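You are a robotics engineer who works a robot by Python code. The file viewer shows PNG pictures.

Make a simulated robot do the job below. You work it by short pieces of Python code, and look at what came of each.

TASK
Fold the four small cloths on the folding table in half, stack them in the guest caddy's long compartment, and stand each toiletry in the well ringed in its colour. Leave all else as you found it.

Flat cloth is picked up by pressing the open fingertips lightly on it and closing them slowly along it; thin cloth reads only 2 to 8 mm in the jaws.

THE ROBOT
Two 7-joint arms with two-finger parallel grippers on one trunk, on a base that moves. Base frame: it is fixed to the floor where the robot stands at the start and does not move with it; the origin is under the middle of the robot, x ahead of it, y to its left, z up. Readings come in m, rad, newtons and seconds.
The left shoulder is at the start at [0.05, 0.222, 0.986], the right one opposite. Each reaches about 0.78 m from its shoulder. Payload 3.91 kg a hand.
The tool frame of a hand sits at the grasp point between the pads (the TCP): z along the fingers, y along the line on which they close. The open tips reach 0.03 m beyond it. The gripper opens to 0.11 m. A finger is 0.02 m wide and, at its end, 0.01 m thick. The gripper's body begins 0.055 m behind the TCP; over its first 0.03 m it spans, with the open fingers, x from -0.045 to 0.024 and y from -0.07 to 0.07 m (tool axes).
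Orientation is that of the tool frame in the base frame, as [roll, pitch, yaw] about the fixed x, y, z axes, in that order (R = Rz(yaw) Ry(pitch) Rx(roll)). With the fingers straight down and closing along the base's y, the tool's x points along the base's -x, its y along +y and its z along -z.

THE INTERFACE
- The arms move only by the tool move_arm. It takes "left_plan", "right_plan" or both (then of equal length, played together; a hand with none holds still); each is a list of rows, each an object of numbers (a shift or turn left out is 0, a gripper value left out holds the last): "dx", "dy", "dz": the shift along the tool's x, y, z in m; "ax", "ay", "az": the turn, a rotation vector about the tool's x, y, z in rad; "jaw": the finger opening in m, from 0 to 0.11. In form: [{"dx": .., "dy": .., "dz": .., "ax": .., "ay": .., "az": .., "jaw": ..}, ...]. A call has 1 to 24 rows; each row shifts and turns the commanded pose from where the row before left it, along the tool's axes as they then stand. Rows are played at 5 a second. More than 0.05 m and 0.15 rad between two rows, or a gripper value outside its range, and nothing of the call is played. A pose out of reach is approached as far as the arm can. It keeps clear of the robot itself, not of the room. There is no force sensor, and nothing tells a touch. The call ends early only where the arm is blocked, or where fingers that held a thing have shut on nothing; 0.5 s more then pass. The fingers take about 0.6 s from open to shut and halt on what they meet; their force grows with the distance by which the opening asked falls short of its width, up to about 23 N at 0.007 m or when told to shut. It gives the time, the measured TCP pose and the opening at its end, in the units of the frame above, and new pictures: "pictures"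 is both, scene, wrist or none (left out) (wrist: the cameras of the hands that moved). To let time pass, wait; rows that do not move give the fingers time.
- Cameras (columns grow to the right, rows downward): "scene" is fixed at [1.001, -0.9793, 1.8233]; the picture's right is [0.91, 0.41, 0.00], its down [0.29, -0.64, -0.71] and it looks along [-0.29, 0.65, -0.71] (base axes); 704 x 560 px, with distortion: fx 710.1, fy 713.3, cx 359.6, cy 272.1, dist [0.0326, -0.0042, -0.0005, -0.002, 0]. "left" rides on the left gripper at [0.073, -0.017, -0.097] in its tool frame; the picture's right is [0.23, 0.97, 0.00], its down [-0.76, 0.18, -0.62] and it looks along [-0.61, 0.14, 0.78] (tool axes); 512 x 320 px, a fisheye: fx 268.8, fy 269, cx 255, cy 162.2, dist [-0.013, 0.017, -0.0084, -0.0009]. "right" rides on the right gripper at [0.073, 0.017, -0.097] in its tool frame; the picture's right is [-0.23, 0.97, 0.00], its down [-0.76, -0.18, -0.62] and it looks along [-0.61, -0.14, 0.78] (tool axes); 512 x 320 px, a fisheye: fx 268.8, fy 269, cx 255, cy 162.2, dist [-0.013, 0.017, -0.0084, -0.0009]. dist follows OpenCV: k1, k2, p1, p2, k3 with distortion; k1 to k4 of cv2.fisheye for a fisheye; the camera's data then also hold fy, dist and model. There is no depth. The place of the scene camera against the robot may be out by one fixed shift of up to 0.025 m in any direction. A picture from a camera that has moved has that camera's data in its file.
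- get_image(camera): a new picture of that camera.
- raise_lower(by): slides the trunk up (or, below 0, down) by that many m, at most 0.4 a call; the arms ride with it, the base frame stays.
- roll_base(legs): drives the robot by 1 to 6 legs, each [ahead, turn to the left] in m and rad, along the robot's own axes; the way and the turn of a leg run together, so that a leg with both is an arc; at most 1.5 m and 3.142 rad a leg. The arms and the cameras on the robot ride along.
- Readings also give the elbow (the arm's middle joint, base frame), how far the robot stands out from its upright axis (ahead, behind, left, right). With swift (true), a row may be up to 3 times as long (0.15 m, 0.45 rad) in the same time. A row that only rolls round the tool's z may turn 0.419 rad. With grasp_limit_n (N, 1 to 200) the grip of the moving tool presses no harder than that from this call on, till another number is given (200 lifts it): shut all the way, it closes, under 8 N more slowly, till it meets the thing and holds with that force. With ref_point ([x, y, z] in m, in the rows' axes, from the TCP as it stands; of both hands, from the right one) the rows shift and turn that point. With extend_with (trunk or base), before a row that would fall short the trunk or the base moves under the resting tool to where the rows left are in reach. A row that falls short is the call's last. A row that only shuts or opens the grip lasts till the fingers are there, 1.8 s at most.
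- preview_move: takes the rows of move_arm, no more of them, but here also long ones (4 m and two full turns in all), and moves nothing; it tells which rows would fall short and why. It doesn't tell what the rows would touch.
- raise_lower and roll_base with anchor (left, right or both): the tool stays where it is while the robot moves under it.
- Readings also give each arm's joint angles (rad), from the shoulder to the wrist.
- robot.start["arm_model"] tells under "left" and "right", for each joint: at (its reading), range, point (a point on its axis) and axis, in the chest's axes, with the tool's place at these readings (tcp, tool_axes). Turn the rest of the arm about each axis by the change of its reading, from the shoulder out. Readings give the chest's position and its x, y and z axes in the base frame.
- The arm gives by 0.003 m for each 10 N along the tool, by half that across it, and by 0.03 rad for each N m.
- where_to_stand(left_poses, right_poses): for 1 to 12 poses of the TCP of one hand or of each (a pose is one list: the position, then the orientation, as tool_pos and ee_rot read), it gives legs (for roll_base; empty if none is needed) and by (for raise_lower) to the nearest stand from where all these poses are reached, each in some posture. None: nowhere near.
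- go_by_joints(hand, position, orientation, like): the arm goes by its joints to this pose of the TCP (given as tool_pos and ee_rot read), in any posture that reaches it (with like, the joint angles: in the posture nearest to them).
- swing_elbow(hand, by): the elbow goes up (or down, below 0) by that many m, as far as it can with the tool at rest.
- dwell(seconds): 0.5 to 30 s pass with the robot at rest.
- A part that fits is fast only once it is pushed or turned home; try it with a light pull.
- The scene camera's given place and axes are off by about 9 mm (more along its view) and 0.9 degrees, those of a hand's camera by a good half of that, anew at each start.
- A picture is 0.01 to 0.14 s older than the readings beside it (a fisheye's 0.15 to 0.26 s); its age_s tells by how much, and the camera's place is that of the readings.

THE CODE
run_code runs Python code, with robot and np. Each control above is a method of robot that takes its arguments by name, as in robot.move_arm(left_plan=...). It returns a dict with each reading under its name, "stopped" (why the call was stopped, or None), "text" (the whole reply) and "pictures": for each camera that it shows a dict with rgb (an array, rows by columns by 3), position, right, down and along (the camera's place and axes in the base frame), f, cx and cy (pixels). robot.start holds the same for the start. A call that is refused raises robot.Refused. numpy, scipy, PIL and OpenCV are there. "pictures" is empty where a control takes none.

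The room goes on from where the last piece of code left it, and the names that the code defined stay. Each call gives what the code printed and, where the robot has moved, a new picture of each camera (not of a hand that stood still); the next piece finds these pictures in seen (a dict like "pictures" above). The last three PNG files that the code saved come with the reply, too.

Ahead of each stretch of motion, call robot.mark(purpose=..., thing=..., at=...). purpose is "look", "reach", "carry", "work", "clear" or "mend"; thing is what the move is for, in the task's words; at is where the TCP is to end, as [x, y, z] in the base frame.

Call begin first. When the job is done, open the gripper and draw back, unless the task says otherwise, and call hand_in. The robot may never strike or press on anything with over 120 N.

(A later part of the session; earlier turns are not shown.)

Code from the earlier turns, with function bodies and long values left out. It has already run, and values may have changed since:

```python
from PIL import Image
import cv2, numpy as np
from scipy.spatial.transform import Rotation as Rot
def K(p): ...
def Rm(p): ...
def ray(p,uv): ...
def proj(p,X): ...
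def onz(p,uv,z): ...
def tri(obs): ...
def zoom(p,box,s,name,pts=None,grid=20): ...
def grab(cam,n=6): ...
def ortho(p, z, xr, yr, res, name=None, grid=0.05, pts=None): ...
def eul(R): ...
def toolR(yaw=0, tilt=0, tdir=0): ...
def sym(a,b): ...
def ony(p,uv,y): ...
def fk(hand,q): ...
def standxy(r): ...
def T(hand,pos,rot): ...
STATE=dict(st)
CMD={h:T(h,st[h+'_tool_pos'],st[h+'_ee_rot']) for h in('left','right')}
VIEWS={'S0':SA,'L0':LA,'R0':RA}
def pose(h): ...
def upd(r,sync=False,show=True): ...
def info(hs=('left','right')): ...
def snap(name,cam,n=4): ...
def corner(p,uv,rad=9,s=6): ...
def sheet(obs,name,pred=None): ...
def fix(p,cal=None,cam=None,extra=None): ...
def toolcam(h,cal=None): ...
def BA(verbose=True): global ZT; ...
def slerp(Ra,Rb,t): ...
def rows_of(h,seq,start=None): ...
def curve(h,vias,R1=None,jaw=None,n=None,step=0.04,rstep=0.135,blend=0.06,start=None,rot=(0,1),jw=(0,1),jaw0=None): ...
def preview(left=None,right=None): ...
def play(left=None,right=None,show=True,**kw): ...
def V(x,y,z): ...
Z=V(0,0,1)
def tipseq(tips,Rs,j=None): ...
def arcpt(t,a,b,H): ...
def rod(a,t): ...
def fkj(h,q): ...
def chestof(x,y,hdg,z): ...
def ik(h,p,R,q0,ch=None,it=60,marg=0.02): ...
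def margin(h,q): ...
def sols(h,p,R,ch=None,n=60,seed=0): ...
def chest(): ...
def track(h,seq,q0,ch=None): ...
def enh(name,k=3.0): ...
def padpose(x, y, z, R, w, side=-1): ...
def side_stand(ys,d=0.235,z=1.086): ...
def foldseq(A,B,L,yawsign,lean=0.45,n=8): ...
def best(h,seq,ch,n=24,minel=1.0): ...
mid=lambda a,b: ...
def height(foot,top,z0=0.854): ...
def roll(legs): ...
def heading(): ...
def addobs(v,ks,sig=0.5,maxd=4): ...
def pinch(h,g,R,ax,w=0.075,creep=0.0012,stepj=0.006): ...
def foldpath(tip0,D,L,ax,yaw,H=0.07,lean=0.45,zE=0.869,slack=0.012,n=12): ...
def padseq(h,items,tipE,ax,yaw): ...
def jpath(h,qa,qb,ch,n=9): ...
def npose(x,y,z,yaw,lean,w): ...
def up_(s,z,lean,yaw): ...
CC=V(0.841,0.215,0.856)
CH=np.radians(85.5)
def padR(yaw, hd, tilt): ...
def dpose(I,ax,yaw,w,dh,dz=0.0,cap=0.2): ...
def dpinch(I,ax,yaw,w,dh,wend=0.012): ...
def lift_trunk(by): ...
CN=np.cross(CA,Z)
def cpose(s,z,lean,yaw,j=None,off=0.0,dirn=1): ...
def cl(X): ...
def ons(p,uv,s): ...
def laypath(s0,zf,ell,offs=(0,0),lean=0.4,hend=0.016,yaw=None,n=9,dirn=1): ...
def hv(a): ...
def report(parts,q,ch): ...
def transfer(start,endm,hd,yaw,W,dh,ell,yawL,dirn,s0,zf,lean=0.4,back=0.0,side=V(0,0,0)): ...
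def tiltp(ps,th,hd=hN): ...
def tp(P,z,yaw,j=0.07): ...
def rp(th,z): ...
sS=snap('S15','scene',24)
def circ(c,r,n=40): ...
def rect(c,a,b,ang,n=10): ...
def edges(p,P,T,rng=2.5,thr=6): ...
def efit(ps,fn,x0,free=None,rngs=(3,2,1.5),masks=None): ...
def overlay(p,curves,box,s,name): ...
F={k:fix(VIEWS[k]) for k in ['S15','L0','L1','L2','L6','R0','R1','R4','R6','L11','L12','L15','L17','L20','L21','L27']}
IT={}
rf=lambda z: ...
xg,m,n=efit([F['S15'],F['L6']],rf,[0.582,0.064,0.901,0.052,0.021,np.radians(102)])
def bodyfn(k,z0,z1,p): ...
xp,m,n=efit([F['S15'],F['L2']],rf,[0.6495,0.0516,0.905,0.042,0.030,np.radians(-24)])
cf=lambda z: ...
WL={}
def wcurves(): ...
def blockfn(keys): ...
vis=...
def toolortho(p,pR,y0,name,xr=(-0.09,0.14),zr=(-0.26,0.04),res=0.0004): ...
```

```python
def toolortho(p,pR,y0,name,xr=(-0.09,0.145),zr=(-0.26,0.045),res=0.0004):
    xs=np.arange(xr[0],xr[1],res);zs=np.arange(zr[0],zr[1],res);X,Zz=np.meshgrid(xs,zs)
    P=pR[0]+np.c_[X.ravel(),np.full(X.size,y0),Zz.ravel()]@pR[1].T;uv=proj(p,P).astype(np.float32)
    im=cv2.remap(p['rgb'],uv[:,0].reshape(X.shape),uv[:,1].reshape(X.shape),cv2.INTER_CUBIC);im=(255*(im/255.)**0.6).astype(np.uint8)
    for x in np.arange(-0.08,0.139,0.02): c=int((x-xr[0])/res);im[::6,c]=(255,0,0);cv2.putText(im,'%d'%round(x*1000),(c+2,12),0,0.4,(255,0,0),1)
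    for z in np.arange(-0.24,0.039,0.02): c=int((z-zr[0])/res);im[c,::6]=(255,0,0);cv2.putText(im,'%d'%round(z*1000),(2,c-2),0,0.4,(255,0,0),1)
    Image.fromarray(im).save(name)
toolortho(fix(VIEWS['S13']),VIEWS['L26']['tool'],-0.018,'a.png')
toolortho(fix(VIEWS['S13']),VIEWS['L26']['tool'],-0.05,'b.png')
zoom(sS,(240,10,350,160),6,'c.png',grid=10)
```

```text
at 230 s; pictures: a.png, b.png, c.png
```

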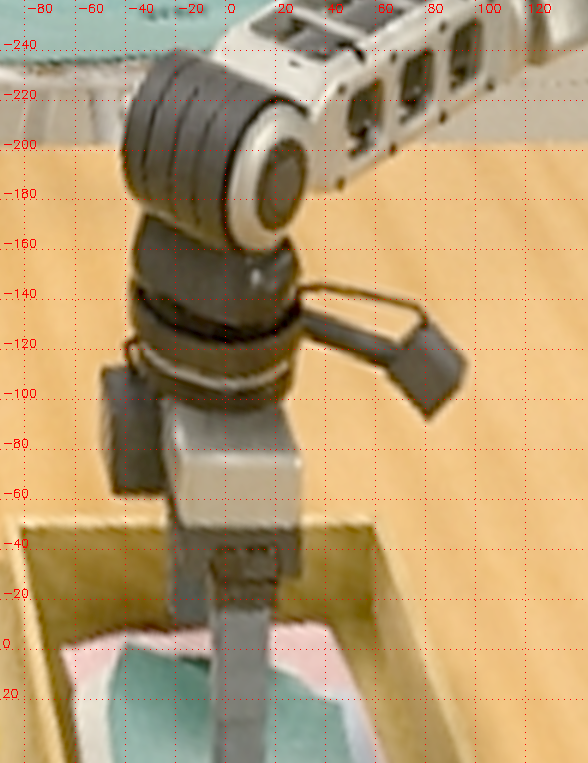

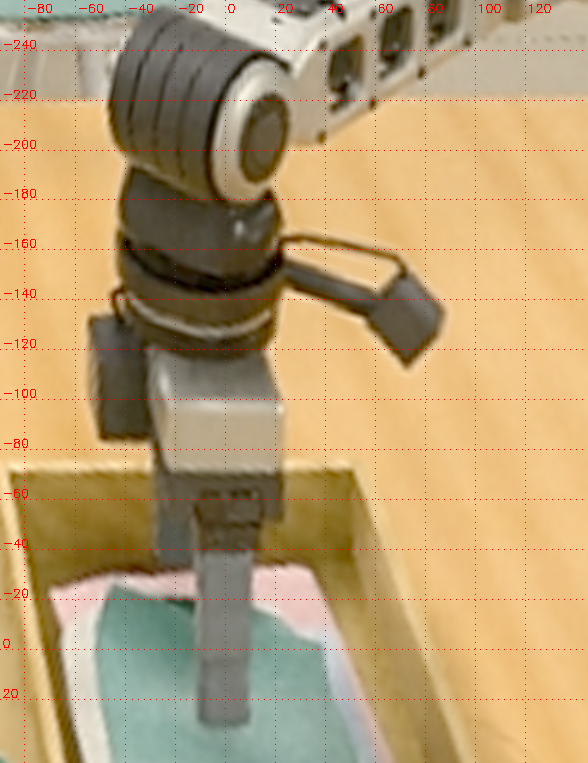

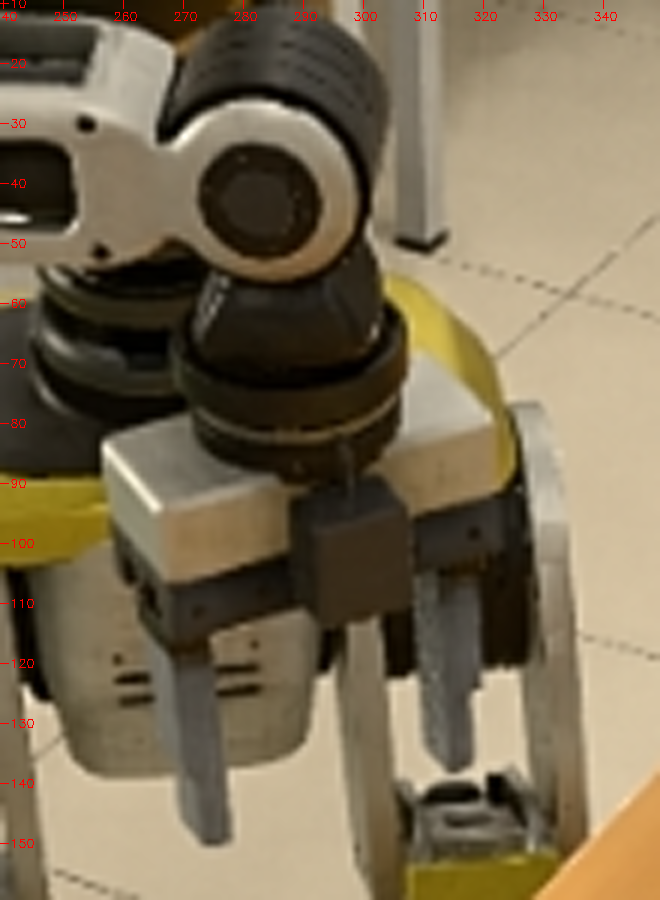

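```python
def oncyl(p,uv,c,r):
    d=ray(p,uv)[0];o=p['position'][:2]-c[:2];a=d[:2]@d[:2];b=2*o@d[:2];cc=o@o-r*r;t=(-b+np.sqrt(b*b-4*a*cc))/(2*a);return p['position']+t*d
cT=WL['teal'][:2]+[-0.001,0.0018]
print(oncyl(F['L20'],(195,191),cT,0.0222),oncyl(F['L15'],(152,120.5),cT,0.0222),oncyl(F['S15'],(582,217),WL['teal'],0.0222))
for k,uv in dict(white=(346,244.7),pink=(382.5,255.7),yellow=(409,259.2),red=(364.7,232.8),blue=(308,220.8)).items():
    r={'white':.0185,'pink':.0225,'yellow':.0135,'red':.0105,'blue':.017}[k];d=ray(F['S15'],uv)[0];o=F['S15']['position'];t=(np.linalg.norm(IT[k][:2]-o[:2])-r)/np.linalg.norm(d[:2]);print(k,(o+t*d).round(4))
def gR(phi,th): return toolR(phi+np.pi,th,phi)
def gpose(A,phi,th,tz,j=None):
    R=gR(phi,th);return (np.array(A,float)-R[:,2]*tz,R,j)
qseed=np.array([1.3,1.6,-1.2,0.8,1.4,-1.0,-2.4])
for zc in(1.186,1.126):
  for hdg in(-84,-92):
    ch=chestof(0.146,0.3525,np.radians(hdg),zc);sh=ch[0]+ch[1]@V(0.05,0.222,0);print('chest z',zc,'heading',hdg,sh.round(3))
    for k in WL:
        c=WL[k];phi=np.arctan2(c[1]-sh[1],c[0]-sh[0]) if len(c)==4 else 1.4983-np.pi/2;s=''
        for th in((15,20,25,30) if c[0]<0.99 else (33,37,41,45)):
            g=gpose(V(c[0],c[1],0.90),phi,np.radians(th),0.015);q,e,el=ik('left',g[0],g[1],qseed,ch);s+=' | %d e%.3f q4 %.2f'%(th,e,q[3])
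        print('  ',k,round(np.degrees(phi)),s,q.round(2))
```

```text
[0.9833 0.2098 0.8594] [0.9831 0.2028 0.8592] [0.9625 0.2273 0.8601]
white [ 0.5517 -0.046   0.8546]
pink [ 0.6307 -0.0453  0.8552]
yellow [ 0.6816 -0.0325  0.8548]
red [0.5709 0.0024 0.854 ]
blue [ 0.4502 -0.0146  0.8558]
chest z 1.186 heading -84 [0.372 0.326 1.186]
   orange -23  | 15 e0.000 q4 0.29 | 20 e0.000 q4 0.63 | 25 e0.000 q4 0.81 | 30 e0.000 q4 0.94 [ 1.06  1.49 -1.44  0.94  1.44 -0.8  -2.48]
   blue -17  | 15 e0.000 q4 0.65 | 20 e0.000 q4 0.83 | 25 e0.000 q4 0.97 | 30 e0.000 q4 1.08 [ 1.01  1.65 -1.51  1.08  1.47 -0.74 -2.37]
   teal -12  | 15 e0.000 q4 0.79 | 20 e0.000 q4 0.94 | 25 e0.000 q4 1.06 | 30 e0.000 q4 1.16 [ 1.    1.77 -1.6   1.16  1.5  -0.67 -2.29]
   yellow -6  | 15 e0.000 q4 0.84 | 20 e0.000 q4 0.98 | 25 e0.000 q4 1.10 | 30 e0.000 q4 1.20 [ 1.    1.87 -1.71  1.2   1.56 -0.62 -2.26]
   white 1  | 15 e0.000 q4 0.82 | 20 e0.000 q4 0.96 | 25 e0.000 q4 1.08 | 30 e0.000 q4 1.18 [ 1.05  1.95 -1.83  1.18  1.63 -0.58 -2.27]
   pink -21  | 33 e0.005 q4 0.22 | 37 e0.000 q4 0.40 | 41 e0.000 q4 0.57 | 45 e0.000 q4 0.68 [ 1.02  1.38 -1.52  0.68  1.38 -0.49 -2.43]
   red -7  | 33 e0.000 q4 0.68 | 37 e0.000 q4 0.79 | 41 e0.000 q4 0.88 | 45 e0.000 q4 0.95 [ 0.91  1.69 -1.73  0.95  1.32 -0.37 -2.01]
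   green -4  | 33 e0.000 q4 0.53 | 37 e0.000 q4 0.67 | 41 e0.000 q4 0.77 | 45 e0.000 q4 0.85 [ 0.96  1.52 -1.56  0.85  1.15 -0.59 -1.93]
   purple -4  | 33 e0.000 q4 0.68 | 37 e0.000 q4 0.79 | 41 e0.000 q4 0.88 | 45 e0.000 q4 0.95 [ 0.95  1.77 -1.92  0.95  1.51 -0.25 -2.11]
chest z 1.186 heading -92 [0.366 0.295 1.186]
   orange -20  | 15 e0.000 q4 0.46 | 20 e0.000 q4 0.71 | 25 e0.000 q4 0.87 | 30 e0.000 q4 0.99 [ 1.    1.68 -1.58  0.99  1.6  -0.69 -2.44]
   blue -15  | 15 e0.000 q4 0.69 | 20 e0.000 q4 0.86 | 25 e0.000 q4 1.00 | 30 e0.000 q4 1.10 [ 1.    1.81 -1.69  1.1   1.62 -0.63 -2.34]
   teal -9  | 15 e0.000 q4 0.79 | 20 e0.000 q4 0.94 | 25 e0.000 q4 1.06 | 30 e0.000 q4 1.16 [ 1.04  1.92 -1.81  1.16  1.64 -0.58 -2.29]
   yellow -2  | 15 e0.000 q4 0.80 | 20 e0.000 q4 0.95 | 25 e0.000 q4 1.07 | 30 e0.000 q4 1.17 [ 1.1   2.01 -1.92  1.17  1.66 -0.56 -2.29]
   white 4  | 15 e0.000 q4 0.74 | 20 e0.000 q4 0.90 | 25 e0.000 q4 1.03 | 30 e0.000 q4 1.13 [ 1.19  2.09 -2.02  1.13  1.7  -0.56 -2.32]
   pink -18  | 33 e0.001 q4 0.23 | 37 e0.000 q4 0.50 | 41 e0.000 q4 0.64 | 45 e0.000 q4 0.74 [ 0.95  1.56 -1.71  0.74  1.56 -0.39 -2.33]
   red -4  | 33 e0.000 q4 0.65 | 37 e0.000 q4 0.77 | 41 e0.000 q4 0.86 | 45 e0.000 q4 0.93 [ 0.97  1.8  -2.02  0.93  1.51 -0.27 -2.  ]
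   green -4  | 33 e0.000 q4 0.56 | 37 e0.000 q4 0.70 | 41 e0.000 q4 0.80 | 45 e0.000 q4 0.87 [ 0.9   1.68 -1.78  0.87  1.35 -0.44 -1.9 ]
   purple -4  | 33 e0.000 q4 0.59 | 37 e0.000 q4 0.72 | 41 e0.000 q4 0.81 | 45 e0.000 q4 0.89 [ 1.29  1.93 -2.27  0.89  1.75 -0.23 -2.39]
chest z 1.126 heading -84 [0.372 0.326 1.126]
   orange -23  | 15 e0.000 q4 0.46 | 20 e0.000 q4 0.72 | 25 e0.000 q4 0.88 | 30 e0.000 q4 1.01 [ 1.16  1.55 -1.34  1.01  1.36 -0.97 -2.51]
   blue -17  | 15 e0.000 q4 0.73 | 20 e0.000 q4 0.90 | 25 e0.000 q4 1.04 | 30 e0.000 q4 1.15 [ 1.1   1.72 -1.39  1.15  1.4  -0.92 -2.41]
   teal -12  | 15 e0.000 q4 0.85 | 20 e0.000 q4 1.00 | 25 e0.000 q4 1.12 | 30 e0.000 q4 1.23 [ 1.08  1.85 -1.47  1.23  1.45 -0.86 -2.35]
   yellow -6  | 15 e0.000 q4 0.90 | 20 e0.000 q4 1.04 | 25 e0.000 q4 1.16 | 30 e0.000 q4 1.26 [ 1.08  1.97 -1.56  1.26  1.5  -0.81 -2.32]
   white 1  | 15 e0.000 q4 0.88 | 20 e0.000 q4 1.02 | 25 e0.000 q4 1.14 | 30 e0.000 q4 1.24 [ 1.09  2.05 -1.65  1.24  1.56 -0.77 -2.33]
   pink -21  | 33 e0.000 q4 0.36 | 37 e0.000 q4 0.58 | 41 e0.000 q4 0.72 | 45 e0.000 q4 0.82 [ 1.11  1.49 -1.41  0.82  1.26 -0.65 -2.44]
   red -7  | 33 e0.000 q4 0.79 | 37 e0.000 q4 0.89 | 41 e0.000 q4 0.98 | 45 e0.000 q4 1.05 [ 0.98  1.81 -1.57  1.05  1.3  -0.54 -2.16]
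   green -4  | 33 e0.000 q4 0.66 | 37 e0.000 q4 0.79 | 41 e0.000 q4 0.88 | 45 e0.000 q4 0.96 [ 1.03  1.62 -1.43  0.96  1.1  -0.75 -2.04]
   purple -4  | 33 e0.000 q4 0.78 | 37 e0.000 q4 0.89 | 41 e0.000 q4 0.98 | 45 e0.000 q4 1.05 [ 1.03  1.91 -1.73  1.05  1.44 -0.44 -2.24]
chest z 1.126 heading -92 [0.366 0.295 1.126]
   orange -20  | 15 e0.000 q4 0.57 | 20 e0.000 q4 0.78 | 25 e0.000 q4 0.94 | 30 e0.000 q4 1.06 [ 1.07  1.76 -1.43  1.06  1.5  -0.87 -2.46]
   blue -15  | 15 e0.000 q4 0.76 | 20 e0.000 q4 0.93 | 25 e0.000 q4 1.06 | 30 e0.000 q4 1.17 [ 1.08  1.91 -1.54  1.17  1.53 -0.82 -2.38]
   teal -9  | 15 e0.000 q4 0.85 | 20 e0.000 q4 1.00 | 25 e0.000 q4 1.12 | 30 e0.000 q4 1.22 [ 1.09  2.03 -1.63  1.22  1.56 -0.78 -2.34]
   yellow -2  | 15 e0.000 q4 0.86 | 20 e0.000 q4 1.01 | 25 e0.000 q4 1.13 | 30 e0.000 q4 1.23 [ 1.13  2.12 -1.72  1.23  1.59 -0.76 -2.33]
   white 4  | 15 e0.000 q4 0.81 | 20 e0.000 q4 0.97 | 25 e0.000 q4 1.09 | 30 e0.000 q4 1.20 [ 1.18  2.2  -1.8   1.2   1.62 -0.75 -2.36]
   pink -18  | 33 e0.000 q4 0.48 | 37 e0.000 q4 0.65 | 41 e0.000 q4 0.77 | 45 e0.000 q4 0.86 [ 1.03  1.68 -1.54  0.86  1.4  -0.56 -2.36]
   red -4  | 33 e0.000 q4 0.76 | 37 e0.000 q4 0.87 | 41 e0.000 q4 0.96 | 45 e0.000 q4 1.03 [ 1.05  1.95 -1.8   1.03  1.42 -0.46 -2.15]
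   green -4  | 33 e0.000 q4 0.69 | 37 e0.000 q4 0.81 | 41 e0.000 q4 0.90 | 45 e0.000 q4 0.98 [ 0.97  1.81 -1.61  0.98  1.29 -0.61 -2.02]
   purple -4  | 33 e0.000 q4 0.71 | 37 e0.000 q4 0.83 | 41 e0.000 q4 0.92 | 45 e0.000 q4 1.00 [ 1.22  2.07 -1.95  1.    1.59 -0.41 -2.42]
at 230 s; pictures: none, as the robot has not moved
```

```python
ZTR=0.8547;ZWF=0.859;ZB=0.881
ITEM={k:dict(c=IT[k][:2].copy(),top=IT[k][2],rc=IT[k][3],r=r,sh=IT[k][2]-d,z0=ZTR) for k,r,d in[('orange',.015,.02),('blue',.017,.02),('white',.0185,.02),('yellow',.0135,.02),('teal',.021,0),('red',.0106,0),('pink',.0226,0)]}
ITEM['green']=dict(c=xg[:2].copy(),top=xg[2],a=xg[3],b=xg[4],ang=xg[5],z0=ZTR);ITEM['purple']=dict(c=xp[:2].copy(),top=xp[2],a=xp[3],b=xp[4],ang=xp[5],z0=ZTR)
def boxpts(x,y,z,st=0.005):
    g=[np.linspace(a,b,max(2,int(np.ceil((b-a)/st))+1)) for a,b in(x,y,z)];P=np.stack(np.meshgrid(*g),-1).reshape(-1,3)
    on=np.zeros(len(P),bool)
    for i,(a,b) in enumerate((x,y,z)): on|=(abs(P[:,i]-a)<1e-9)|(abs(P[:,i]-b)<1e-9)
    return P[on]
BODY=np.vstack([boxpts((-.024,.024),(-.058,.058),(-.105,-.055)),boxpts((-.046,-.024),(-.017,.017),(-.107,-.062)),boxpts((-.036,.036),(-.036,.036),(-.23,-.105),.012),boxpts((.062,.10),(-.036,.0),(-.13,-.088),.01)])
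def handpts(w):
    f=np.vstack([boxpts((-.01,.01),(w/2,w/2+.010),(.008,.03),.004),boxpts((-.0105,.0105),(w/2,w/2+.015),(-.045,.008),.004),boxpts((-.013,.013),(w/2-.002,w/2+.02),(-.06,-.043))])
    return np.vstack([f,f*[1,-1,1],BODY])
def sd2(dr,dz): return np.hypot(np.maximum(dr,0),np.maximum(dz,0))+np.minimum(np.maximum(dr,dz),0)
def sdbox(P,c,a,b,ang,top):
    d=P[:,:2]-c;u=np.abs(d@hv(ang)[:2])-a/2;v=np.abs(d@hv(ang+np.pi/2)[:2])-b/2;return sd2(sd2(u,v),P[:,2]-top)
def sditem(P,o):
    if 'a' in o: return sdbox(P,o['c'],o['a'],o['b'],o['ang'],o['top'])
    r=np.linalg.norm(P[:,:2]-o['c'],axis=1);return np.minimum(sd2(r-o['r'],P[:,2]-o['sh']),sd2(r-o['rc'],P[:,2]-o['top']))
def sdfix(P): return dict(comp=sdbox(P,CC[:2],0.33,0.168,1.4983,0.903),block=sdbox(P,(CC+CN*0.155)[:2],0.33,0.15,1.4983,ZB),tray=P[:,2]-0.868)
def clear(ps,w,items,skip=(),held=None,fixed=('comp','block','tray')):
    P=ps[0]+handpts(w)@ps[1].T;d={k:sditem(P,o).min() for k,o in items.items() if k not in skip};d.update({k:v.min() for k,v in sdfix(P).items() if k in fixed})
    if held is not None:
        H=ps[0]+held@ps[1].T
        for k,o in items.items():
            if k not in skip: d['item-'+k]=sditem(H,o).min()
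    k=min(d,key=d.get);return d[k],k
def width(o): return o['a'] if 'a' in o else 2*o['r']
import copy
ch=chestof(0.146,0.3525,np.radians(-90),1.186)
GP=dict(purple=(36,.888),green=(37,.886),red=(35,.890),pink=(40,.8805),white=(23,.884),yellow=(23,.888),teal=(23,.895),blue=(23,.886),orange=(25,.888))
def gA(k,th,low):   # axis point and its place on the tool's centre line; low = lowest corner of the pads
    tz=0.03-0.01/np.tan(th)-0.004 if th>np.radians(30) else 0.0
    return low+(0.03-tz)*np.cos(th)+0.01*np.sin(th),tz
def survey(order):
    its=copy.deepcopy(ITEM)
    for k in order:
        o=its[k];th=np.radians(GP[k][0]);zg,tz=gA(k,th,GP[k][1]);s=''
        phis=[o['ang']-np.pi/2,o['ang']+np.pi/2] if 'a' in o else np.radians(np.arange(-130,31,20))
        for ph in phis:
            g=gpose(V(*o['c'],zg),ph,th,tz);w=width(o)+0.014
            cv=min(clear((g[0]+Z*d,g[1]),w,its,skip=[k]) for d in(0,.01,.02,.04));q,e,el=ik('left',g[0],g[1],np.array([1.,1.6,-1,2,1.4,-1.2,-2]),ch)
            s+='\n     phi %4.0f clear %.3f %s e%.3f m%.2f q %s'%(np.degrees(ph),cv[0],cv[1],e,margin('left',q).min(),q.round(2)) if cv[0]>0.003 or 'a' in o else ''
        c=WL[k];sh=ch[0]+ch[1]@V(0.05,0.222,0);pw=1.4983-np.pi/2 if ('a' in o or k!='pink') else np.radians(-15)
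        g=gpose(V(c[0],c[1],zg+ZWF-ZTR),pw,th,tz);o['c']=c[:2].copy();o['top']+=ZWF-ZTR
        if 'a' in o: o['ang']=1.4983
        else: o['sh']+=ZWF-ZTR
        print(k,'zg %.4f tz %.4f'%(zg,tz),'place',clear(g,width(o)+0.01,its,skip=[k]),clear(g,width(o)+0.01,its,skip=[k],fixed=()),s)
survey(['purple','green','red','pink','white','yellow','teal','blue','orange'])
```

```text
purple zg 0.9082 tz 0.0122 place (np.float64(0.011300000000000088), 'block') (np.float64(0.38496076605183677), 'yellow') 
     phi -112 clear 0.010 green e0.000 m0.35 q [-0.33  2.22 -0.97  1.9   1.03  0.55 -2.57]
     phi   68 clear 0.011 yellow e0.000 m0.02 q [ 0.91  1.3  -1.13  1.56  1.31 -1.99 -0.16]
green zg 0.9058 tz 0.0127 place (np.float64(0.009299999999999975), 'block') (np.float64(0.08414257118568604), 'purple') 
     phi   12 clear -0.002 red e0.000 m0.10 q [ 0.79  1.37 -1.18  2.19  0.9  -1.91 -0.55]
     phi  192 clear -0.001 red e0.000 m0.13 q [-0.78  2.39 -0.71  1.72  0.63  1.01 -2.87]
red zg 0.9107 tz 0.0117 place (np.float64(0.013299999999999867), 'block') (np.float64(0.022189091267131932), 'purple') 
     phi -130 clear 0.009 white e0.000 m0.18 q [-0.6   2.39 -0.67  1.97  1.09  0.6  -2.68]
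     phi -110 clear 0.011 white e0.000 m0.08 q [-0.18  2.13 -0.76  2.13  1.44  0.11 -2.92]
     phi  -90 clear 0.004 white e0.000 m0.25 q [ 0.8   1.87 -1.4   2.26  0.78 -0.51 -2.23]
pink zg 0.8991 tz 0.0141 place (np.float64(0.0037999999999996925), 'block') (np.float64(0.010278630992430662), 'green') 
     phi  -30 clear 0.007 white e0.000 m0.40 q [ 0.78  1.47 -1.22  2.11  0.57 -1.41 -1.24]
     phi   30 clear 0.008 white e0.000 m0.02 q [ 1.02  1.09 -1.26  1.6   0.94 -1.99 -0.61]
white zg 0.9155 tz 0.0000 place (np.float64(0.007299999999999862), 'block') (np.float64(0.03070057355049976), 'purple') 
     phi -130 clear 0.016 tray e0.000 m0.02 q [-0.72  2.55 -0.43  1.93  0.86  0.38 -2.23]
     phi -110 clear 0.016 tray e0.000 m0.02 q [-0.24  1.81 -0.27  2.03  1.49 -0.61 -2.98]
     phi  -90 clear 0.016 tray e0.000 m0.41 q [ 0.82  1.6  -1.18  2.1   1.14 -0.92 -2.48]
     phi  -70 clear 0.016 tray e0.000 m0.37 q [ 0.83  1.54 -1.17  2.14  0.99 -1.09 -2.03]
     phi  -50 clear 0.016 tray e0.000 m0.38 q [ 0.85  1.45 -1.16  2.13  0.92 -1.31 -1.65]
     phi  -30 clear 0.016 tray e0.000 m0.42 q [ 0.87  1.35 -1.14  2.09  0.92 -1.51 -1.32]
     phi  -10 clear 0.016 tray e0.000 m0.32 q [ 0.89  1.25 -1.12  2.01  0.96 -1.68 -1.03]
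     phi   10 clear 0.016 tray e0.000 m0.20 q [ 0.91  1.18 -1.1   1.91  1.03 -1.81 -0.74]
     phi   30 clear 0.016 tray e0.000 m0.11 q [ 0.92  1.12 -1.07  1.79  1.11 -1.9  -0.47]
yellow zg 0.9195 tz 0.0000 place (np.float64(0.011299999999999866), 'block') (np.float64(0.012159915501633681), 'white') 
     phi -130 clear 0.020 tray e0.000 m0.09 q [-0.88  2.48 -0.67  1.52  0.85  0.8  -2.26]
     phi -110 clear 0.020 tray e0.000 m0.02 q [-0.86  2.54 -0.71  1.65  1.09  0.67 -2.15]
     phi  -90 clear 0.020 tray e0.012 m0.02 q [ 0.36  1.78 -0.86  1.79  1.57 -0.65 -2.98]
     phi  -70 clear 0.020 tray e0.000 m0.48 q [ 0.82  1.71 -1.22  1.83  1.32 -0.83 -2.52]
     phi  -50 clear 0.020 tray e0.000 m0.65 q [ 0.82  1.66 -1.18  1.86  1.15 -0.99 -2.05]
     phi  -30 clear 0.020 tray e0.000 m0.67 q [ 0.84  1.58 -1.15  1.84  1.07 -1.19 -1.68]
     phi  -10 clear 0.020 tray e0.000 m0.61 q [ 0.87  1.49 -1.13  1.78  1.06 -1.39 -1.37]
     phi   10 clear 0.020 tray e0.000 m0.44 q [ 0.89  1.4  -1.1   1.69  1.08 -1.56 -1.09]
     phi   30 clear 0.020 tray e0.000 m0.31 q [ 0.92  1.32 -1.08  1.56  1.12 -1.7  -0.83]
teal zg 0.9265 tz 0.0000 place (np.float64(0.0091268578702781), 'yellow') (np.float64(0.0091268578702781), 'yellow') 
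     phi  -50 clear 0.006 blue e0.000 m0.07 q [ 0.8   1.53 -1.19  2.44  0.85 -1.39 -1.42]
     phi  -30 clear 0.010 blue e0.000 m0.12 q [ 0.83  1.41 -1.17  2.4   0.9  -1.61 -1.09]
     phi  -10 clear 0.019 blue e0.000 m0.19 q [ 0.85  1.32 -1.14  2.32  0.98 -1.78 -0.78]
     phi   10 clear 0.022 orange e0.000 m0.12 q [ 0.87  1.25 -1.12  2.23  1.09 -1.88 -0.49]
     phi   30 clear 0.012 orange e0.000 m0.07 q [ 0.87  1.21 -1.08  2.13  1.21 -1.94 -0.19]
blue zg 0.9175 tz 0.0000 place (np.float64(0.005750115428233903), 'teal') (np.float64(0.005750115428233903), 'teal') 
     phi -130 clear 0.007 orange e0.008 m0.02 q [ 2.14  1.47 -2.55  2.26  1.26 -0.83 -2.98]
     phi -110 clear 0.015 orange e0.000 m0.19 q [ 0.81  1.51 -1.19  2.33  1.05 -0.99 -2.56]
     phi  -90 clear 0.018 tray e0.000 m0.14 q [ 0.81  1.44 -1.19  2.37  0.89 -1.16 -2.09]
     phi  -70 clear 0.014 orange e0.000 m0.13 q [ 0.83  1.34 -1.18  2.38  0.81 -1.39 -1.7 ]
     phi  -50 clear 0.005 orange e0.000 m0.16 q [ 0.85  1.22 -1.18  2.35  0.81 -1.61 -1.35]
orange zg 0.9194 tz 0.0000 place (np.float64(0.011300000000000088), 'block') (np.float64(0.012226343876744008), 'blue') 
     phi -130 clear 0.020 tray e0.000 m0.02 q [ 0.2   1.78 -0.74  2.4   1.22 -0.63 -2.98]
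     phi -110 clear 0.020 tray e0.000 m0.02 q [ 0.76  1.69 -1.27  2.49  0.92 -0.84 -2.45]
     phi  -90 clear 0.020 tray e0.013 m0.02 q [ 0.62  1.58 -1.11  2.49  0.78 -1.05 -2.01]
     phi  -70 clear 0.020 tray e0.017 m0.02 q [ 0.59  1.43 -1.04  2.49  0.72 -1.36 -1.65]
     phi  -50 clear 0.020 tray e0.009 m0.02 q [ 0.7   1.3  -1.13  2.49  0.72 -1.64 -1.28]
     phi  -30 clear 0.020 tray e0.000 m0.05 q [ 0.81  1.2  -1.2   2.47  0.8  -1.83 -0.92]
     phi  -10 clear 0.020 tray e0.000 m0.04 q [ 0.84  1.11 -1.18  2.37  0.92 -1.96 -0.6 ]
     phi   10 clear 0.020 tray e0.000 m0.05 q [ 1.03  1.09 -1.35  2.27  1.11 -1.96 -0.25]
     phi   30 clear 0.020 tray e0.000 m0.04 q [ 1.04  1.07 -1.32  2.18  1.26 -1.97  0.04]
at 230 s; pictures: none, as the robot has not moved
```

```python
BH=1.4983
PL=dict(purple=(34,.888,None,None),red=(35,.891,-98,-8),green=(36,.887,None,None),white=(23,.885,-40,0),pink=(41,.8815,-35,-18),yellow=(23,.888,-30,-5),teal=(23,.895,-12,-6),blue=(23,.888,-90,-10),orange=(25,.888,-35,-14))
ORDER=list(PL)
def spec(k):
    o=ITEM[k];th=np.radians(PL[k][0]);zg,tz=gA(k,th,PL[k][1])
    if 'a' in o: ph=o['ang']+(np.pi/2 if k=='purple' else -np.pi/2);pw=BH-np.pi/2
    else: ph,pw=np.radians(PL[k][2:])
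    return th,zg,tz,ph,pw
def heldpts(k,g):
    o=ITEM[k]
    if 'a' in o: P=np.vstack([rect(V(*o['c'],z),o['a'],o['b'],o['ang'],6)[0] for z in(ZTR,ZTR+0.02)])
    else: P=np.vstack([circ(V(*o['c'],z),o['r'],16)[0] for z in(ZTR,ZTR+0.02)])
    return (P-g[0])@g[1]
def approach(k,start,jaw0,first_up=0.05):
    th,zg,tz,ph,pw=spec(k);o=ITEM[k];g=gpose(V(*o['c'],zg),ph,th,tz);w=width(o)+0.016
    hi=max(0.985,g[0][2]+0.06);a=start[0].copy();a[2]=max(a[2]+first_up,hi);a[:2]+=(g[0]-start[0])[:2]*0.04;b=g[0].copy();b[2]=hi
    s=curve('left',[a,b,g[0]+Z*0.012],g[1],w,start=start,jaw0=jaw0,step=0.045,rot=(0.12,0.8),jw=(0.25,0.7),blend=0.045)
    return s+[(g[0]+Z*0.002,g[1],w),(g[0],g[1],w)],g,w
def carry(k,g,e,zb):
    a=g[0]+Z*(zb-ZTR);a[:2]+=(e[0]-g[0])[:2]*0.0;b=e[0].copy();b[2]=max(a[2]-0.012,e[0][2]+0.035)
    s=[(g[0]+Z*0.004,g[1],None)]
    s+=curve('left',[a,b,e[0]+Z*0.006],e[1],None,start=s[0][:2],step=0.04,rot=(0.15,0.82),blend=0.035)
    return s+[(e[0],e[1],None)]
ZBc=dict(purple=.93,red=.935,green=.93,white=.955,pink=.955,yellow=.93,teal=.93,blue=.93,orange=.93)
def simall(hdg,zc,st,q,verbose=True):
    ch=chestof(0.146,0.3525,np.radians(hdg),zc);its=copy.deepcopy(ITEM);j=0.07
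    for k in ORDER:
        th,zg,tz,ph,pw=spec(k);o=its[k]
        ap,g,w=approach(k,st,j);c=WL[k];e=gpose(V(c[0],c[1],zg+ZB+0.007-ZTR),pw,th,tz);f=gpose(V(c[0],c[1],zg+ZWF-ZTR),pw,th,tz)
        ca=carry(k,g,e,ZBc[k]);H=heldpts(k,g)
        c1=min(clear(s,s[2],its,skip=[k] if i>=len(ap)-5 else []) for i,s in enumerate(ap) if i>1);c2=min(clear(s,width(o),its,skip=[k],held=H) for s in ca)
        c3=min(min(v.min() for n_,v in sdfix(s[0]+H@s[1].T).items() if n_=='comp') for s in ca)
        r,q=report([ap,ca,[f]],q,ch);print('%-7s'%k,len(ap),len(ca),'%.3f %s'%c1,'%.3f %s'%c2,'rim %.3f'%c3,r,q.round(2))
        o['c']=c[:2].copy();o['top']+=ZWF-ZTR
        if 'a' in o: o['ang']=BH
        else: o['sh']+=ZWF-ZTR
        st=f[:2];j=width(o)+0.01
c0,C0=chest()
up=curve('left',[CMD['left'][0]+Z*0.10,V(0.775,0.30,1.03)],toolR(np.radians(-50),0.25,np.radians(130)),0.06,rot=(0.2,1))
qup=track('left',up,STATE['left_joint angles'])[-1][0];print(qup.round(2))
for hdg,zc in((-86,1.186),(-86,1.225)):
    ch=chestof(0.146,0.3525,np.radians(hdg),zc);st=(ch[0]+ch[1]@C0.T@(up[-1][0]-c0),ch[1]@C0.T@up[-1][1]);print(hdg,zc,st[0].round(3))
    simall(hdg,zc,st,qup)
```

```text
[ 1.34  1.22 -1.16  1.35  1.5  -1.99  0.2 ]
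-86 1.186 [ 0.657 -0.018  1.029]
purple  9 18 0.011 green 0.018 yellow rim 0.022  | e0.000 m0.02(q6) el1.18 | e0.000 m0.02(q6) el1.15 | e0.000 m0.24(q7) el1.14 [ 2.06  1.89 -2.18  0.7   1.37 -0.8  -2.76]
red     20 20 0.006 white 0.006 white rim 0.023  | e0.022 m0.02(q7) el1.15 | e0.000 m0.17(q7) el1.22 | e0.000 m0.31(q7) el1.20 [ 0.58  1.68 -1.45  0.75  2.05 -0.52 -2.69]
green   16 18 0.007 teal 0.011 teal rim 0.022  | e0.000 m0.15(q1) el1.23 | e0.000 m0.07(q6) el1.08 | e0.000 m0.57(q7) el1.13 [ 0.02  1.38 -0.07  0.66  1.09 -0.87 -2.43]
white   17 22 0.016 pink 0.020 pink rim 0.019  | e0.000 m0.15(q1) el1.11 | e0.000 m0.12(q6) el1.04 | e0.000 m0.21(q7) el1.06 [-0.61  0.98  1.29  0.99  0.71 -1.36 -2.79]
pink    17 17 0.011 yellow 0.011 yellow rim 0.043  | e0.000 m0.25(q7) el1.02 | e0.000 m0.27(q6) el1.04 | e0.000 m0.34(q7) el1.10 [ 0.39  1.24 -0.19  0.6   0.91 -0.78 -2.66]
yellow  13 16 0.020 tray 0.024 white rim 0.021  | e0.000 m0.42(q1) el1.12 | e0.000 m0.26(q7) el1.06 | e0.000 m0.26(q7) el1.06 [-0.51  1.04  1.12  1.02  0.74 -1.36 -2.74]
teal    17 19 0.018 blue 0.019 item-orange rim 0.017  | e0.000 m0.02(q6) el1.02 | e0.000 m0.02(q6) el1.09 | e0.000 m0.57(q7) el1.21 [ 0.83  1.75 -1.43  0.99  1.74 -0.84 -2.44]
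blue    18 20 0.020 tray 0.011 teal rim 0.020  | e0.000 m0.13(q4) el1.12 | e0.000 m0.13(q4) el1.12 | e0.000 m0.56(q7) el1.18 [ 0.73  1.6  -1.17  0.89  1.61 -0.92 -2.44]
orange  17 19 0.020 tray 0.022 blue rim 0.021  | e0.002 m0.02(q4) el1.07 | e0.000 m0.02(q4) el1.07 | e0.000 m0.53(q7) el1.15 [ 0.74  1.42 -0.9   0.77  1.33 -1.02 -2.48]
-86 1.225 [ 0.657 -0.018  1.068]
purple  9 18 0.011 green 0.018 yellow rim 0.022  | e0.000 m0.02(q6) el1.20 | e0.000 m0.10(q6) el1.20 | e0.000 m0.02(q3) el1.17 [ 2.25  1.85 -2.55  0.58  1.54 -0.68 -2.81]
red     20 20 0.006 white 0.006 white rim 0.023  | e0.008 m0.02(q7) el1.19 | e0.000 m0.30(q7) el1.23 | e0.000 m0.23(q7) el1.21 [ 0.63  1.58 -1.6   0.65  2.2  -0.46 -2.77]
green   16 18 0.007 teal 0.011 teal rim 0.022  | e0.000 m0.02(q6) el1.13 | e0.000 m0.02(q6) el1.14 | e0.000 m0.49(q4) el1.18 [ 0.72  1.4  -1.31  0.53  1.6  -0.64 -2.42]
white   17 22 0.016 pink 0.020 pink rim 0.019  | e0.000 m0.42(q4) el1.15 | e0.000 m0.34(q4) el1.15 | e0.000 m0.36(q7) el1.24 [ 1.22  1.85 -2.07  0.92  2.01 -0.64 -2.64]
pink    17 17 0.011 yellow 0.011 yellow rim 0.043  | e0.000 m0.33(q4) el1.17 | e0.000 m0.37(q4) el1.17 | e0.000 m0.34(q7) el1.15 [ 0.81  1.26 -1.25  0.42  1.53 -0.54 -2.66]
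yellow  13 16 0.020 tray 0.024 white rim 0.021  | e0.000 m0.53(q7) el1.18 | e0.000 m0.46(q7) el1.19 | e0.000 m0.43(q7) el1.24 [ 1.08  1.78 -1.88  0.96  1.93 -0.66 -2.57]
teal    17 19 0.018 blue 0.019 item-orange rim 0.017  | e0.000 m0.18(q4) el1.14 | e0.000 m0.16(q6) el1.14 | e0.000 m0.56(q7) el1.23 [ 0.89  1.68 -1.59  0.93  1.8  -0.75 -2.45]
blue    18 20 0.020 tray 0.011 teal rim 0.020  | e0.000 m0.16(q4) el1.16 | e0.000 m0.15(q4) el1.16 | e0.000 m0.54(q7) el1.21 [ 0.83  1.53 -1.38  0.82  1.68 -0.83 -2.46]
orange  17 19 0.020 tray 0.022 blue rim 0.021  | e0.000 m0.04(q4) el1.12 | e0.000 m0.05(q4) el1.12 | e0.000 m0.51(q7) el1.18 [ 0.83  1.36 -1.14  0.68  1.45 -0.91 -2.49]
at 230 s; pictures: none, as the robot has not moved
```

```python
p0=CMD['left'][0]
up=curve('left',[p0+Z*0.075,V(0.748,0.315,1.0)],toolR(np.radians(-52),0.12,np.radians(110)),0.06,rot=(0.25,1),jw=(0.3,1),step=0.03)
up=[(p0+Z*0.006,CMD['left'][1],None)]+up
robot.mark(purpose='clear',thing='stack of cloths',at=up[-1][0].tolist())
play(left=up)
snap('S16','scene',8)
robot.mark(purpose='reach',thing='purple box (shower cap)',at=[0.646,0.046,0.918])
r=roll([(0,np.radians(-86.5)-heading())]);print(np.degrees(heading()))
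zoom(snap('S17','scene',12),(465,140,595,255),7,'a.png')
```

```text
t 231.7 stopped None base [0.1496, 0.3523, -0.955] chest [0.1461, 0.3526, 1.1863]
  left [0.7511 0.3145 0.999 ] err mm [ 3.1 -0.5 -1. ] rot [ 0.002 -0.004  0.006] gap 0.0604 q [0.949, 1.37, -0.843, 1.646, 1.454, -1.817, 0.281] elb [0.632, 0.55, 1.154]
t 233.6 stopped None base [0.1434, 0.3539, -1.508] chest [0.1465, 0.3529, 1.1863]
  left [0.6427 0.0057 0.9991] err mm [ 2.2 -1.3 -0.8] rot [-0.    -0.005  0.01 ] gap 0.0604 q [0.949, 1.372, -0.841, 1.649, 1.456, -1.817, 0.286] elb [0.664, 0.269, 1.154]
  right [ 0.1988 -0.0734  1.0504] err mm [ 0.1 -0.3  0.1] rot [ 0.    -0.     0.001] gap 0.0749 q [1.744, 0.166, -1.609, 1.504, -1.398, 1.567, -2.119] elb [-0.083, -0.005, 1.236]
-86.29035420412195
at 234 s; pictures: scene, right, left, a.png
```

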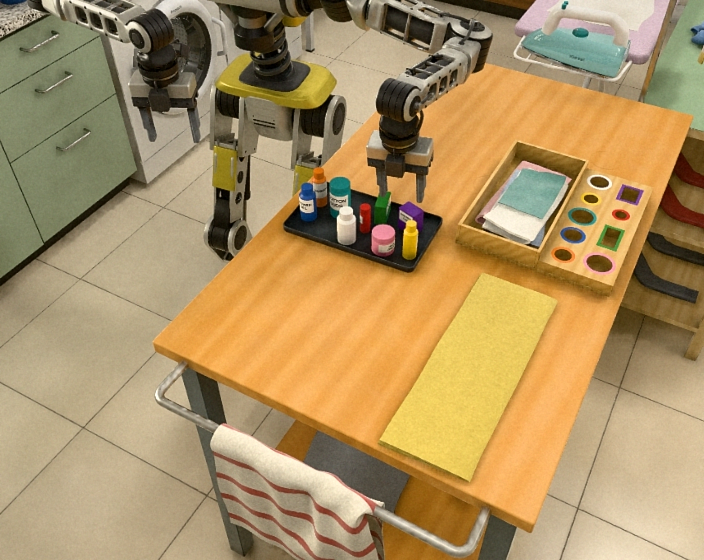

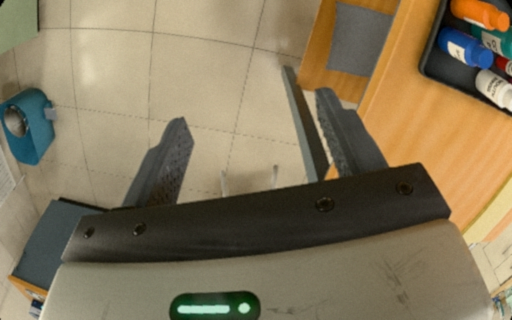

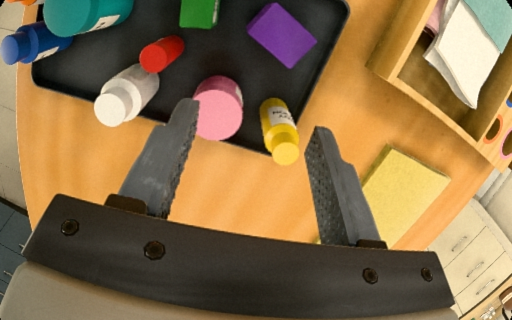

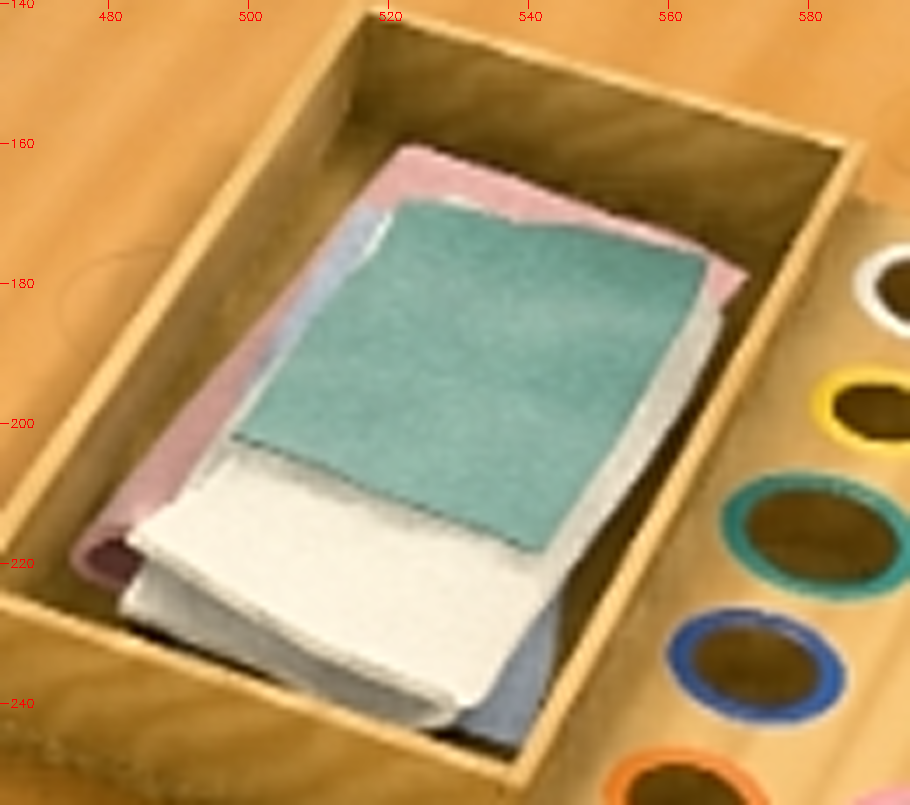

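```python
F['L30']=fix(snap('L30','left',6));F['S17']=fix(VIEWS['S17'])
x,m,n=efit([F['L30']],rf,xp,free=[0,1,3,4,5]);print('purple',x.round(4),np.degrees(x[5]),m,n,'was',xp.round(4))
x2,m,n=efit([F['L30'],F['S17']],rf,x);print('purple2',x2.round(4),np.degrees(x2[5]),m,n)
for k in('white','red','yellow','pink'):
    a,m,n=efit([F['L30']],cf,IT[k],free=[0,1,3]);print(k,((a-IT[k])*1000).round(1),round(m,2))
overlay(F['L30'],[rf(x)[0]],(200,0,360,100),6,'a.png')
k='purple';ITEM[k].update(c=x[:2].copy(),ang=x[5])
th,zg,tz,ph,pw=spec(k);o=ITEM[k];g=gpose(V(*o['c'],zg),ph,th,tz);w=width(o)+0.016
ap=curve('left',[g[0]+Z*0.045,g[0]+Z*0.01],g[1],w,step=0.03,rot=(0,0.8),blend=0.03)+[(g[0]+Z*0.002,g[1],w),(g[0],g[1],w)]
print([('%.3f %s'%clear(s,s[2],ITEM,skip=[])) for s in ap])
e=gpose(V(*WL[k][:2],zg+ZB+0.007-ZTR),pw,th,tz);ca=carry(k,g,e,ZBc[k]);print(report([ap,ca],STATE['left_joint angles'],None))
preview(left=ap);r=preview(left=ap[-3:]+ca)
```

```text
purple [ 0.646   0.0428  0.9054  0.0412  0.0799 -0.3841] -22.005058974219185 0.12345807961714239 [13] was [ 0.6493  0.0534  0.9054  0.0414  0.0307 -0.3875]
purple2 [ 0.6449  0.0411  0.9075  0.0409  0.0742 -0.385 ] -22.0586762824756 0.12989527832500672 [14, 21]
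white [ 3.5  2.6  0.  -0.2] 0.13
red [ 3.4  2.6  0.  -0. ] 0.15
yellow [ 3.3  3.3  0.  -0.1] 0.13
pink [ 3.4  2.9  0.  -0.1] 0.18
['0.033 yellow', '0.032 yellow', '0.034 yellow', '0.025 purple', '0.015 purple', '0.009 purple', '0.008 purple', '0.008 purple', '0.007 yellow']
(' | e0.000 m0.02(q6) el1.14 | e0.000 m0.02(q6) el1.14', array([ 1.9589,  1.9162, -1.9875,  0.7554,  1.3   , -0.8829, -2.7481]))
preview: every row is in reach
preview: every row is in reach
at 234 s; pictures: scene, a.png
```

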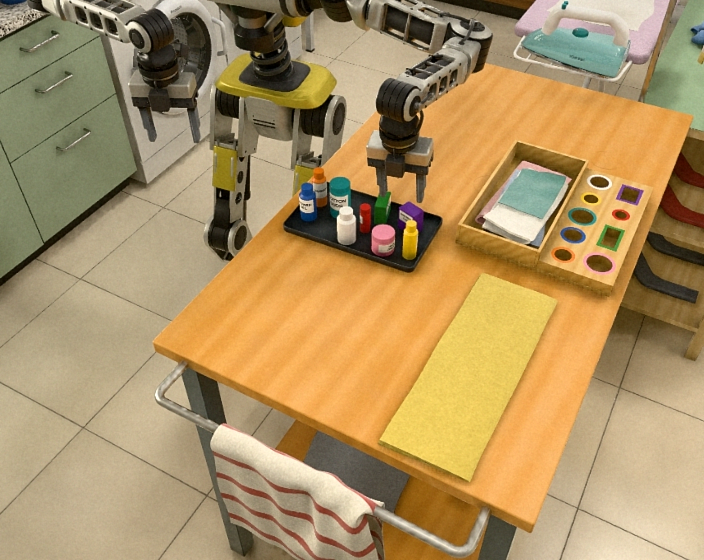

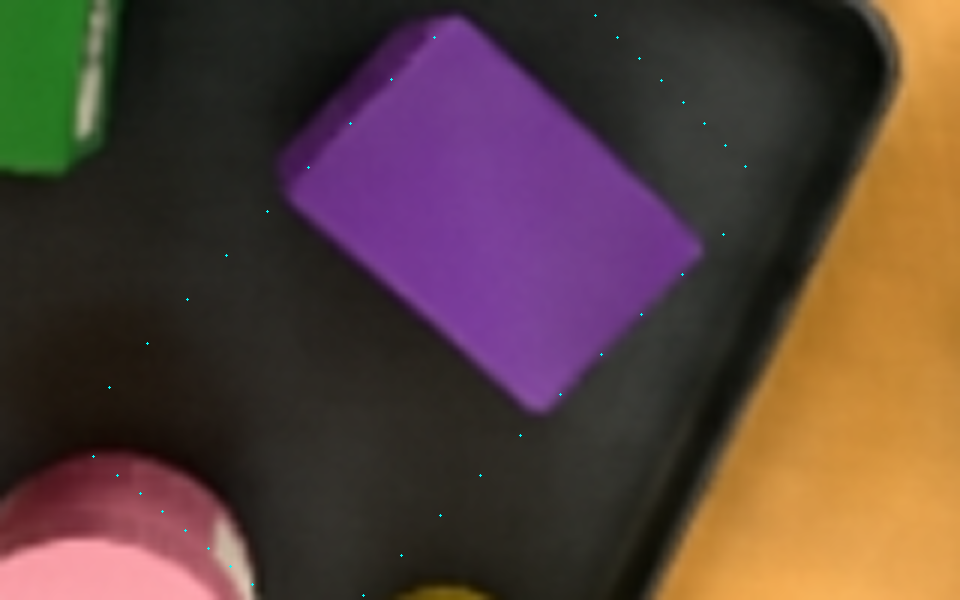

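```python
x0=xp.copy();x0[:2]+=[0.0034,0.0028]
x,m,n=efit([F['L30']],rf,x0,free=[0,1,3,4,5],rngs=(2,1.5));print('purple',x.round(4),np.degrees(x[5]),m,n)
def tipcurves(pR,w):
    out=[]
    for sg in(1,-1):
        for xx in(-.01,.01):
            out.append(pR[0]+np.c_[np.full(12,xx),np.full(12,sg*w/2),np.linspace(-.03,.03,12)]@pR[1].T)
        out.append(pR[0]+np.c_[np.linspace(-.01,.01,6),np.full(6,sg*w/2),np.full(6,.03)]@pR[1].T)
    return out
overlay(F['S17'],tipcurves(pose('left'),0.0604),(355,140,445,215),10,'a.png')
l2=fix(snap('tmp','left',6));print(VIEWS['tmp']['age_s'],np.abs(VIEWS['tmp']['rgb'].astype(float)-VIEWS['L30']['rgb']).mean())
print({k:STATE[k] for k in STATE if 'chest' in k or 'robot' in k})
```

```text
purple [ 0.6513  0.056   0.9054  0.0413  0.0299 -0.3733] -21.389291734704006 0.06811220235141466 [39]
0.218 0.9253336588541666
{'robot x, y, heading': [0.1434, 0.3539, -1.508], 'chest position': [0.1465, 0.3529, 1.1863], 'chest axes': [[0.0647, -0.9979, 0.0002], [0.9979, 0.0647, -0.0003], [0.0003, 0.0002, 1.0]]}
at 234 s; pictures: a.png
```

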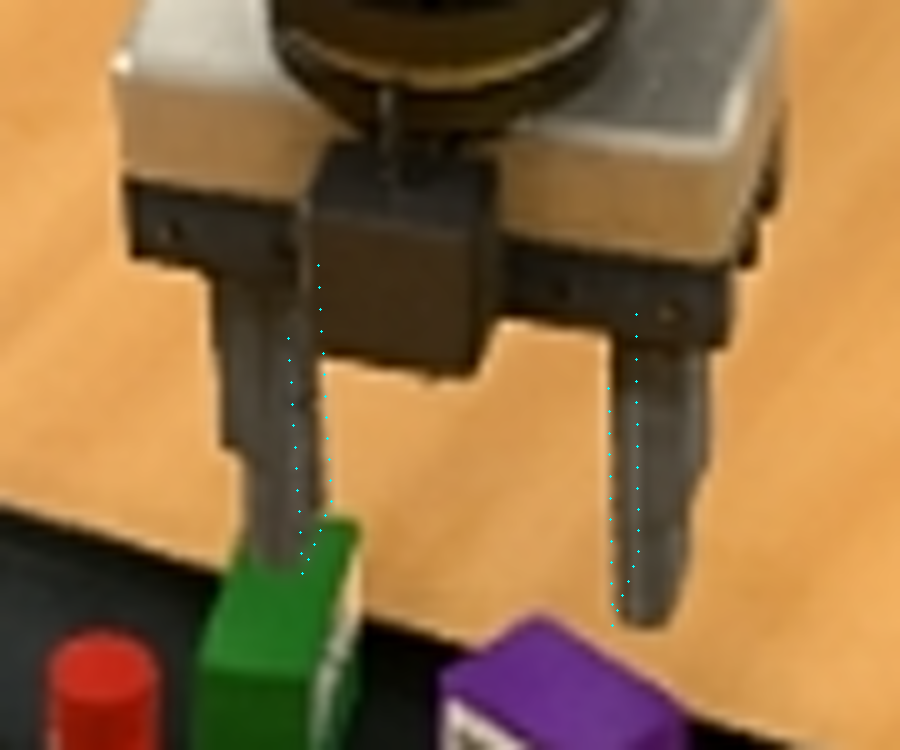

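```python
k='purple';ITEM[k].update(c=np.array([0.6503,0.0547]),ang=np.radians(-21.6),a=0.0413,b=0.030)
th,zg,tz,ph,pw=spec(k);o=ITEM[k];g=gpose(V(*o['c'],zg),ph,th,tz);w=width(o)+0.016
gc=g[0]-V(0.002,-0.001,-0.001)
ap=curve('left',[gc+Z*0.045,gc+Z*0.01],g[1],w,step=0.03,rot=(0,0.8),blend=0.03)+[(gc+Z*0.002,g[1],w),(gc,g[1],w)]
print([('%.3f %s'%clear(s,s[2],ITEM,skip=[])) for s in ap])
robot.mark(purpose='reach',thing='purple box (shower cap)',at=g[0].tolist())
play(left=ap+[ap[-1]])
def look_item(k,name='a.png'):
    o=ITEM[k];p=fix(snap('Lg','left',6));fn=rf if 'a' in o else cf
    x0=[*o['c'],o['top'],o['a'],o['b'],o['ang']] if 'a' in o else [*o['c'],o['top'],o['rc']]
    x,m,n=efit([p],fn,x0,free=[0,1],rngs=(8,5,3));x,m,n=efit([p],fn,x,free=[0,1,3]+([4,5] if 'a' in o else []),rngs=(2,1.5))
    uv=proj(p,x[:3])[0].astype(int);overlay(p,[fn(x)[0]],(max(0,uv[0]-110),max(0,uv[1]-90),uv[0]+110,uv[1]+90),4,name)
    P,R=pose('left');print(k,'top',x.round(4),'res',round(m,2),n,'shift mm',((x[:2]-o['c'])*1000).round(1),'in tool',((x[:3]-P)@R*1000).round(1));return x
xk=look_item(k)
```

```text
['0.035 yellow', '0.037 yellow', '0.040 purple', '0.029 purple', '0.018 purple', '0.007 purple', '0.006 purple', '0.006 purple', '0.006 purple']
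t 235.9 stopped None base [0.1433, 0.3539, -1.508] chest [0.1461, 0.3526, 1.1865]
  left [0.6478 0.0484 0.9189] err mm [ 1.8 -1.5 -0.6] rot [-0.004 -0.008  0.009] gap 0.0574 q [1.086, 1.232, -1.306, 1.525, 1.328, -1.958, -0.15] elb [0.652, 0.229, 1.136]
purple top [ 0.6487  0.0535  0.9054  0.041   0.0298 -0.3747] res 0.15 [40] shift mm [-1.6 -1.2] in tool [-3.3 -1.1 14. ]
at 236 s; pictures: scene, left, a.png
```

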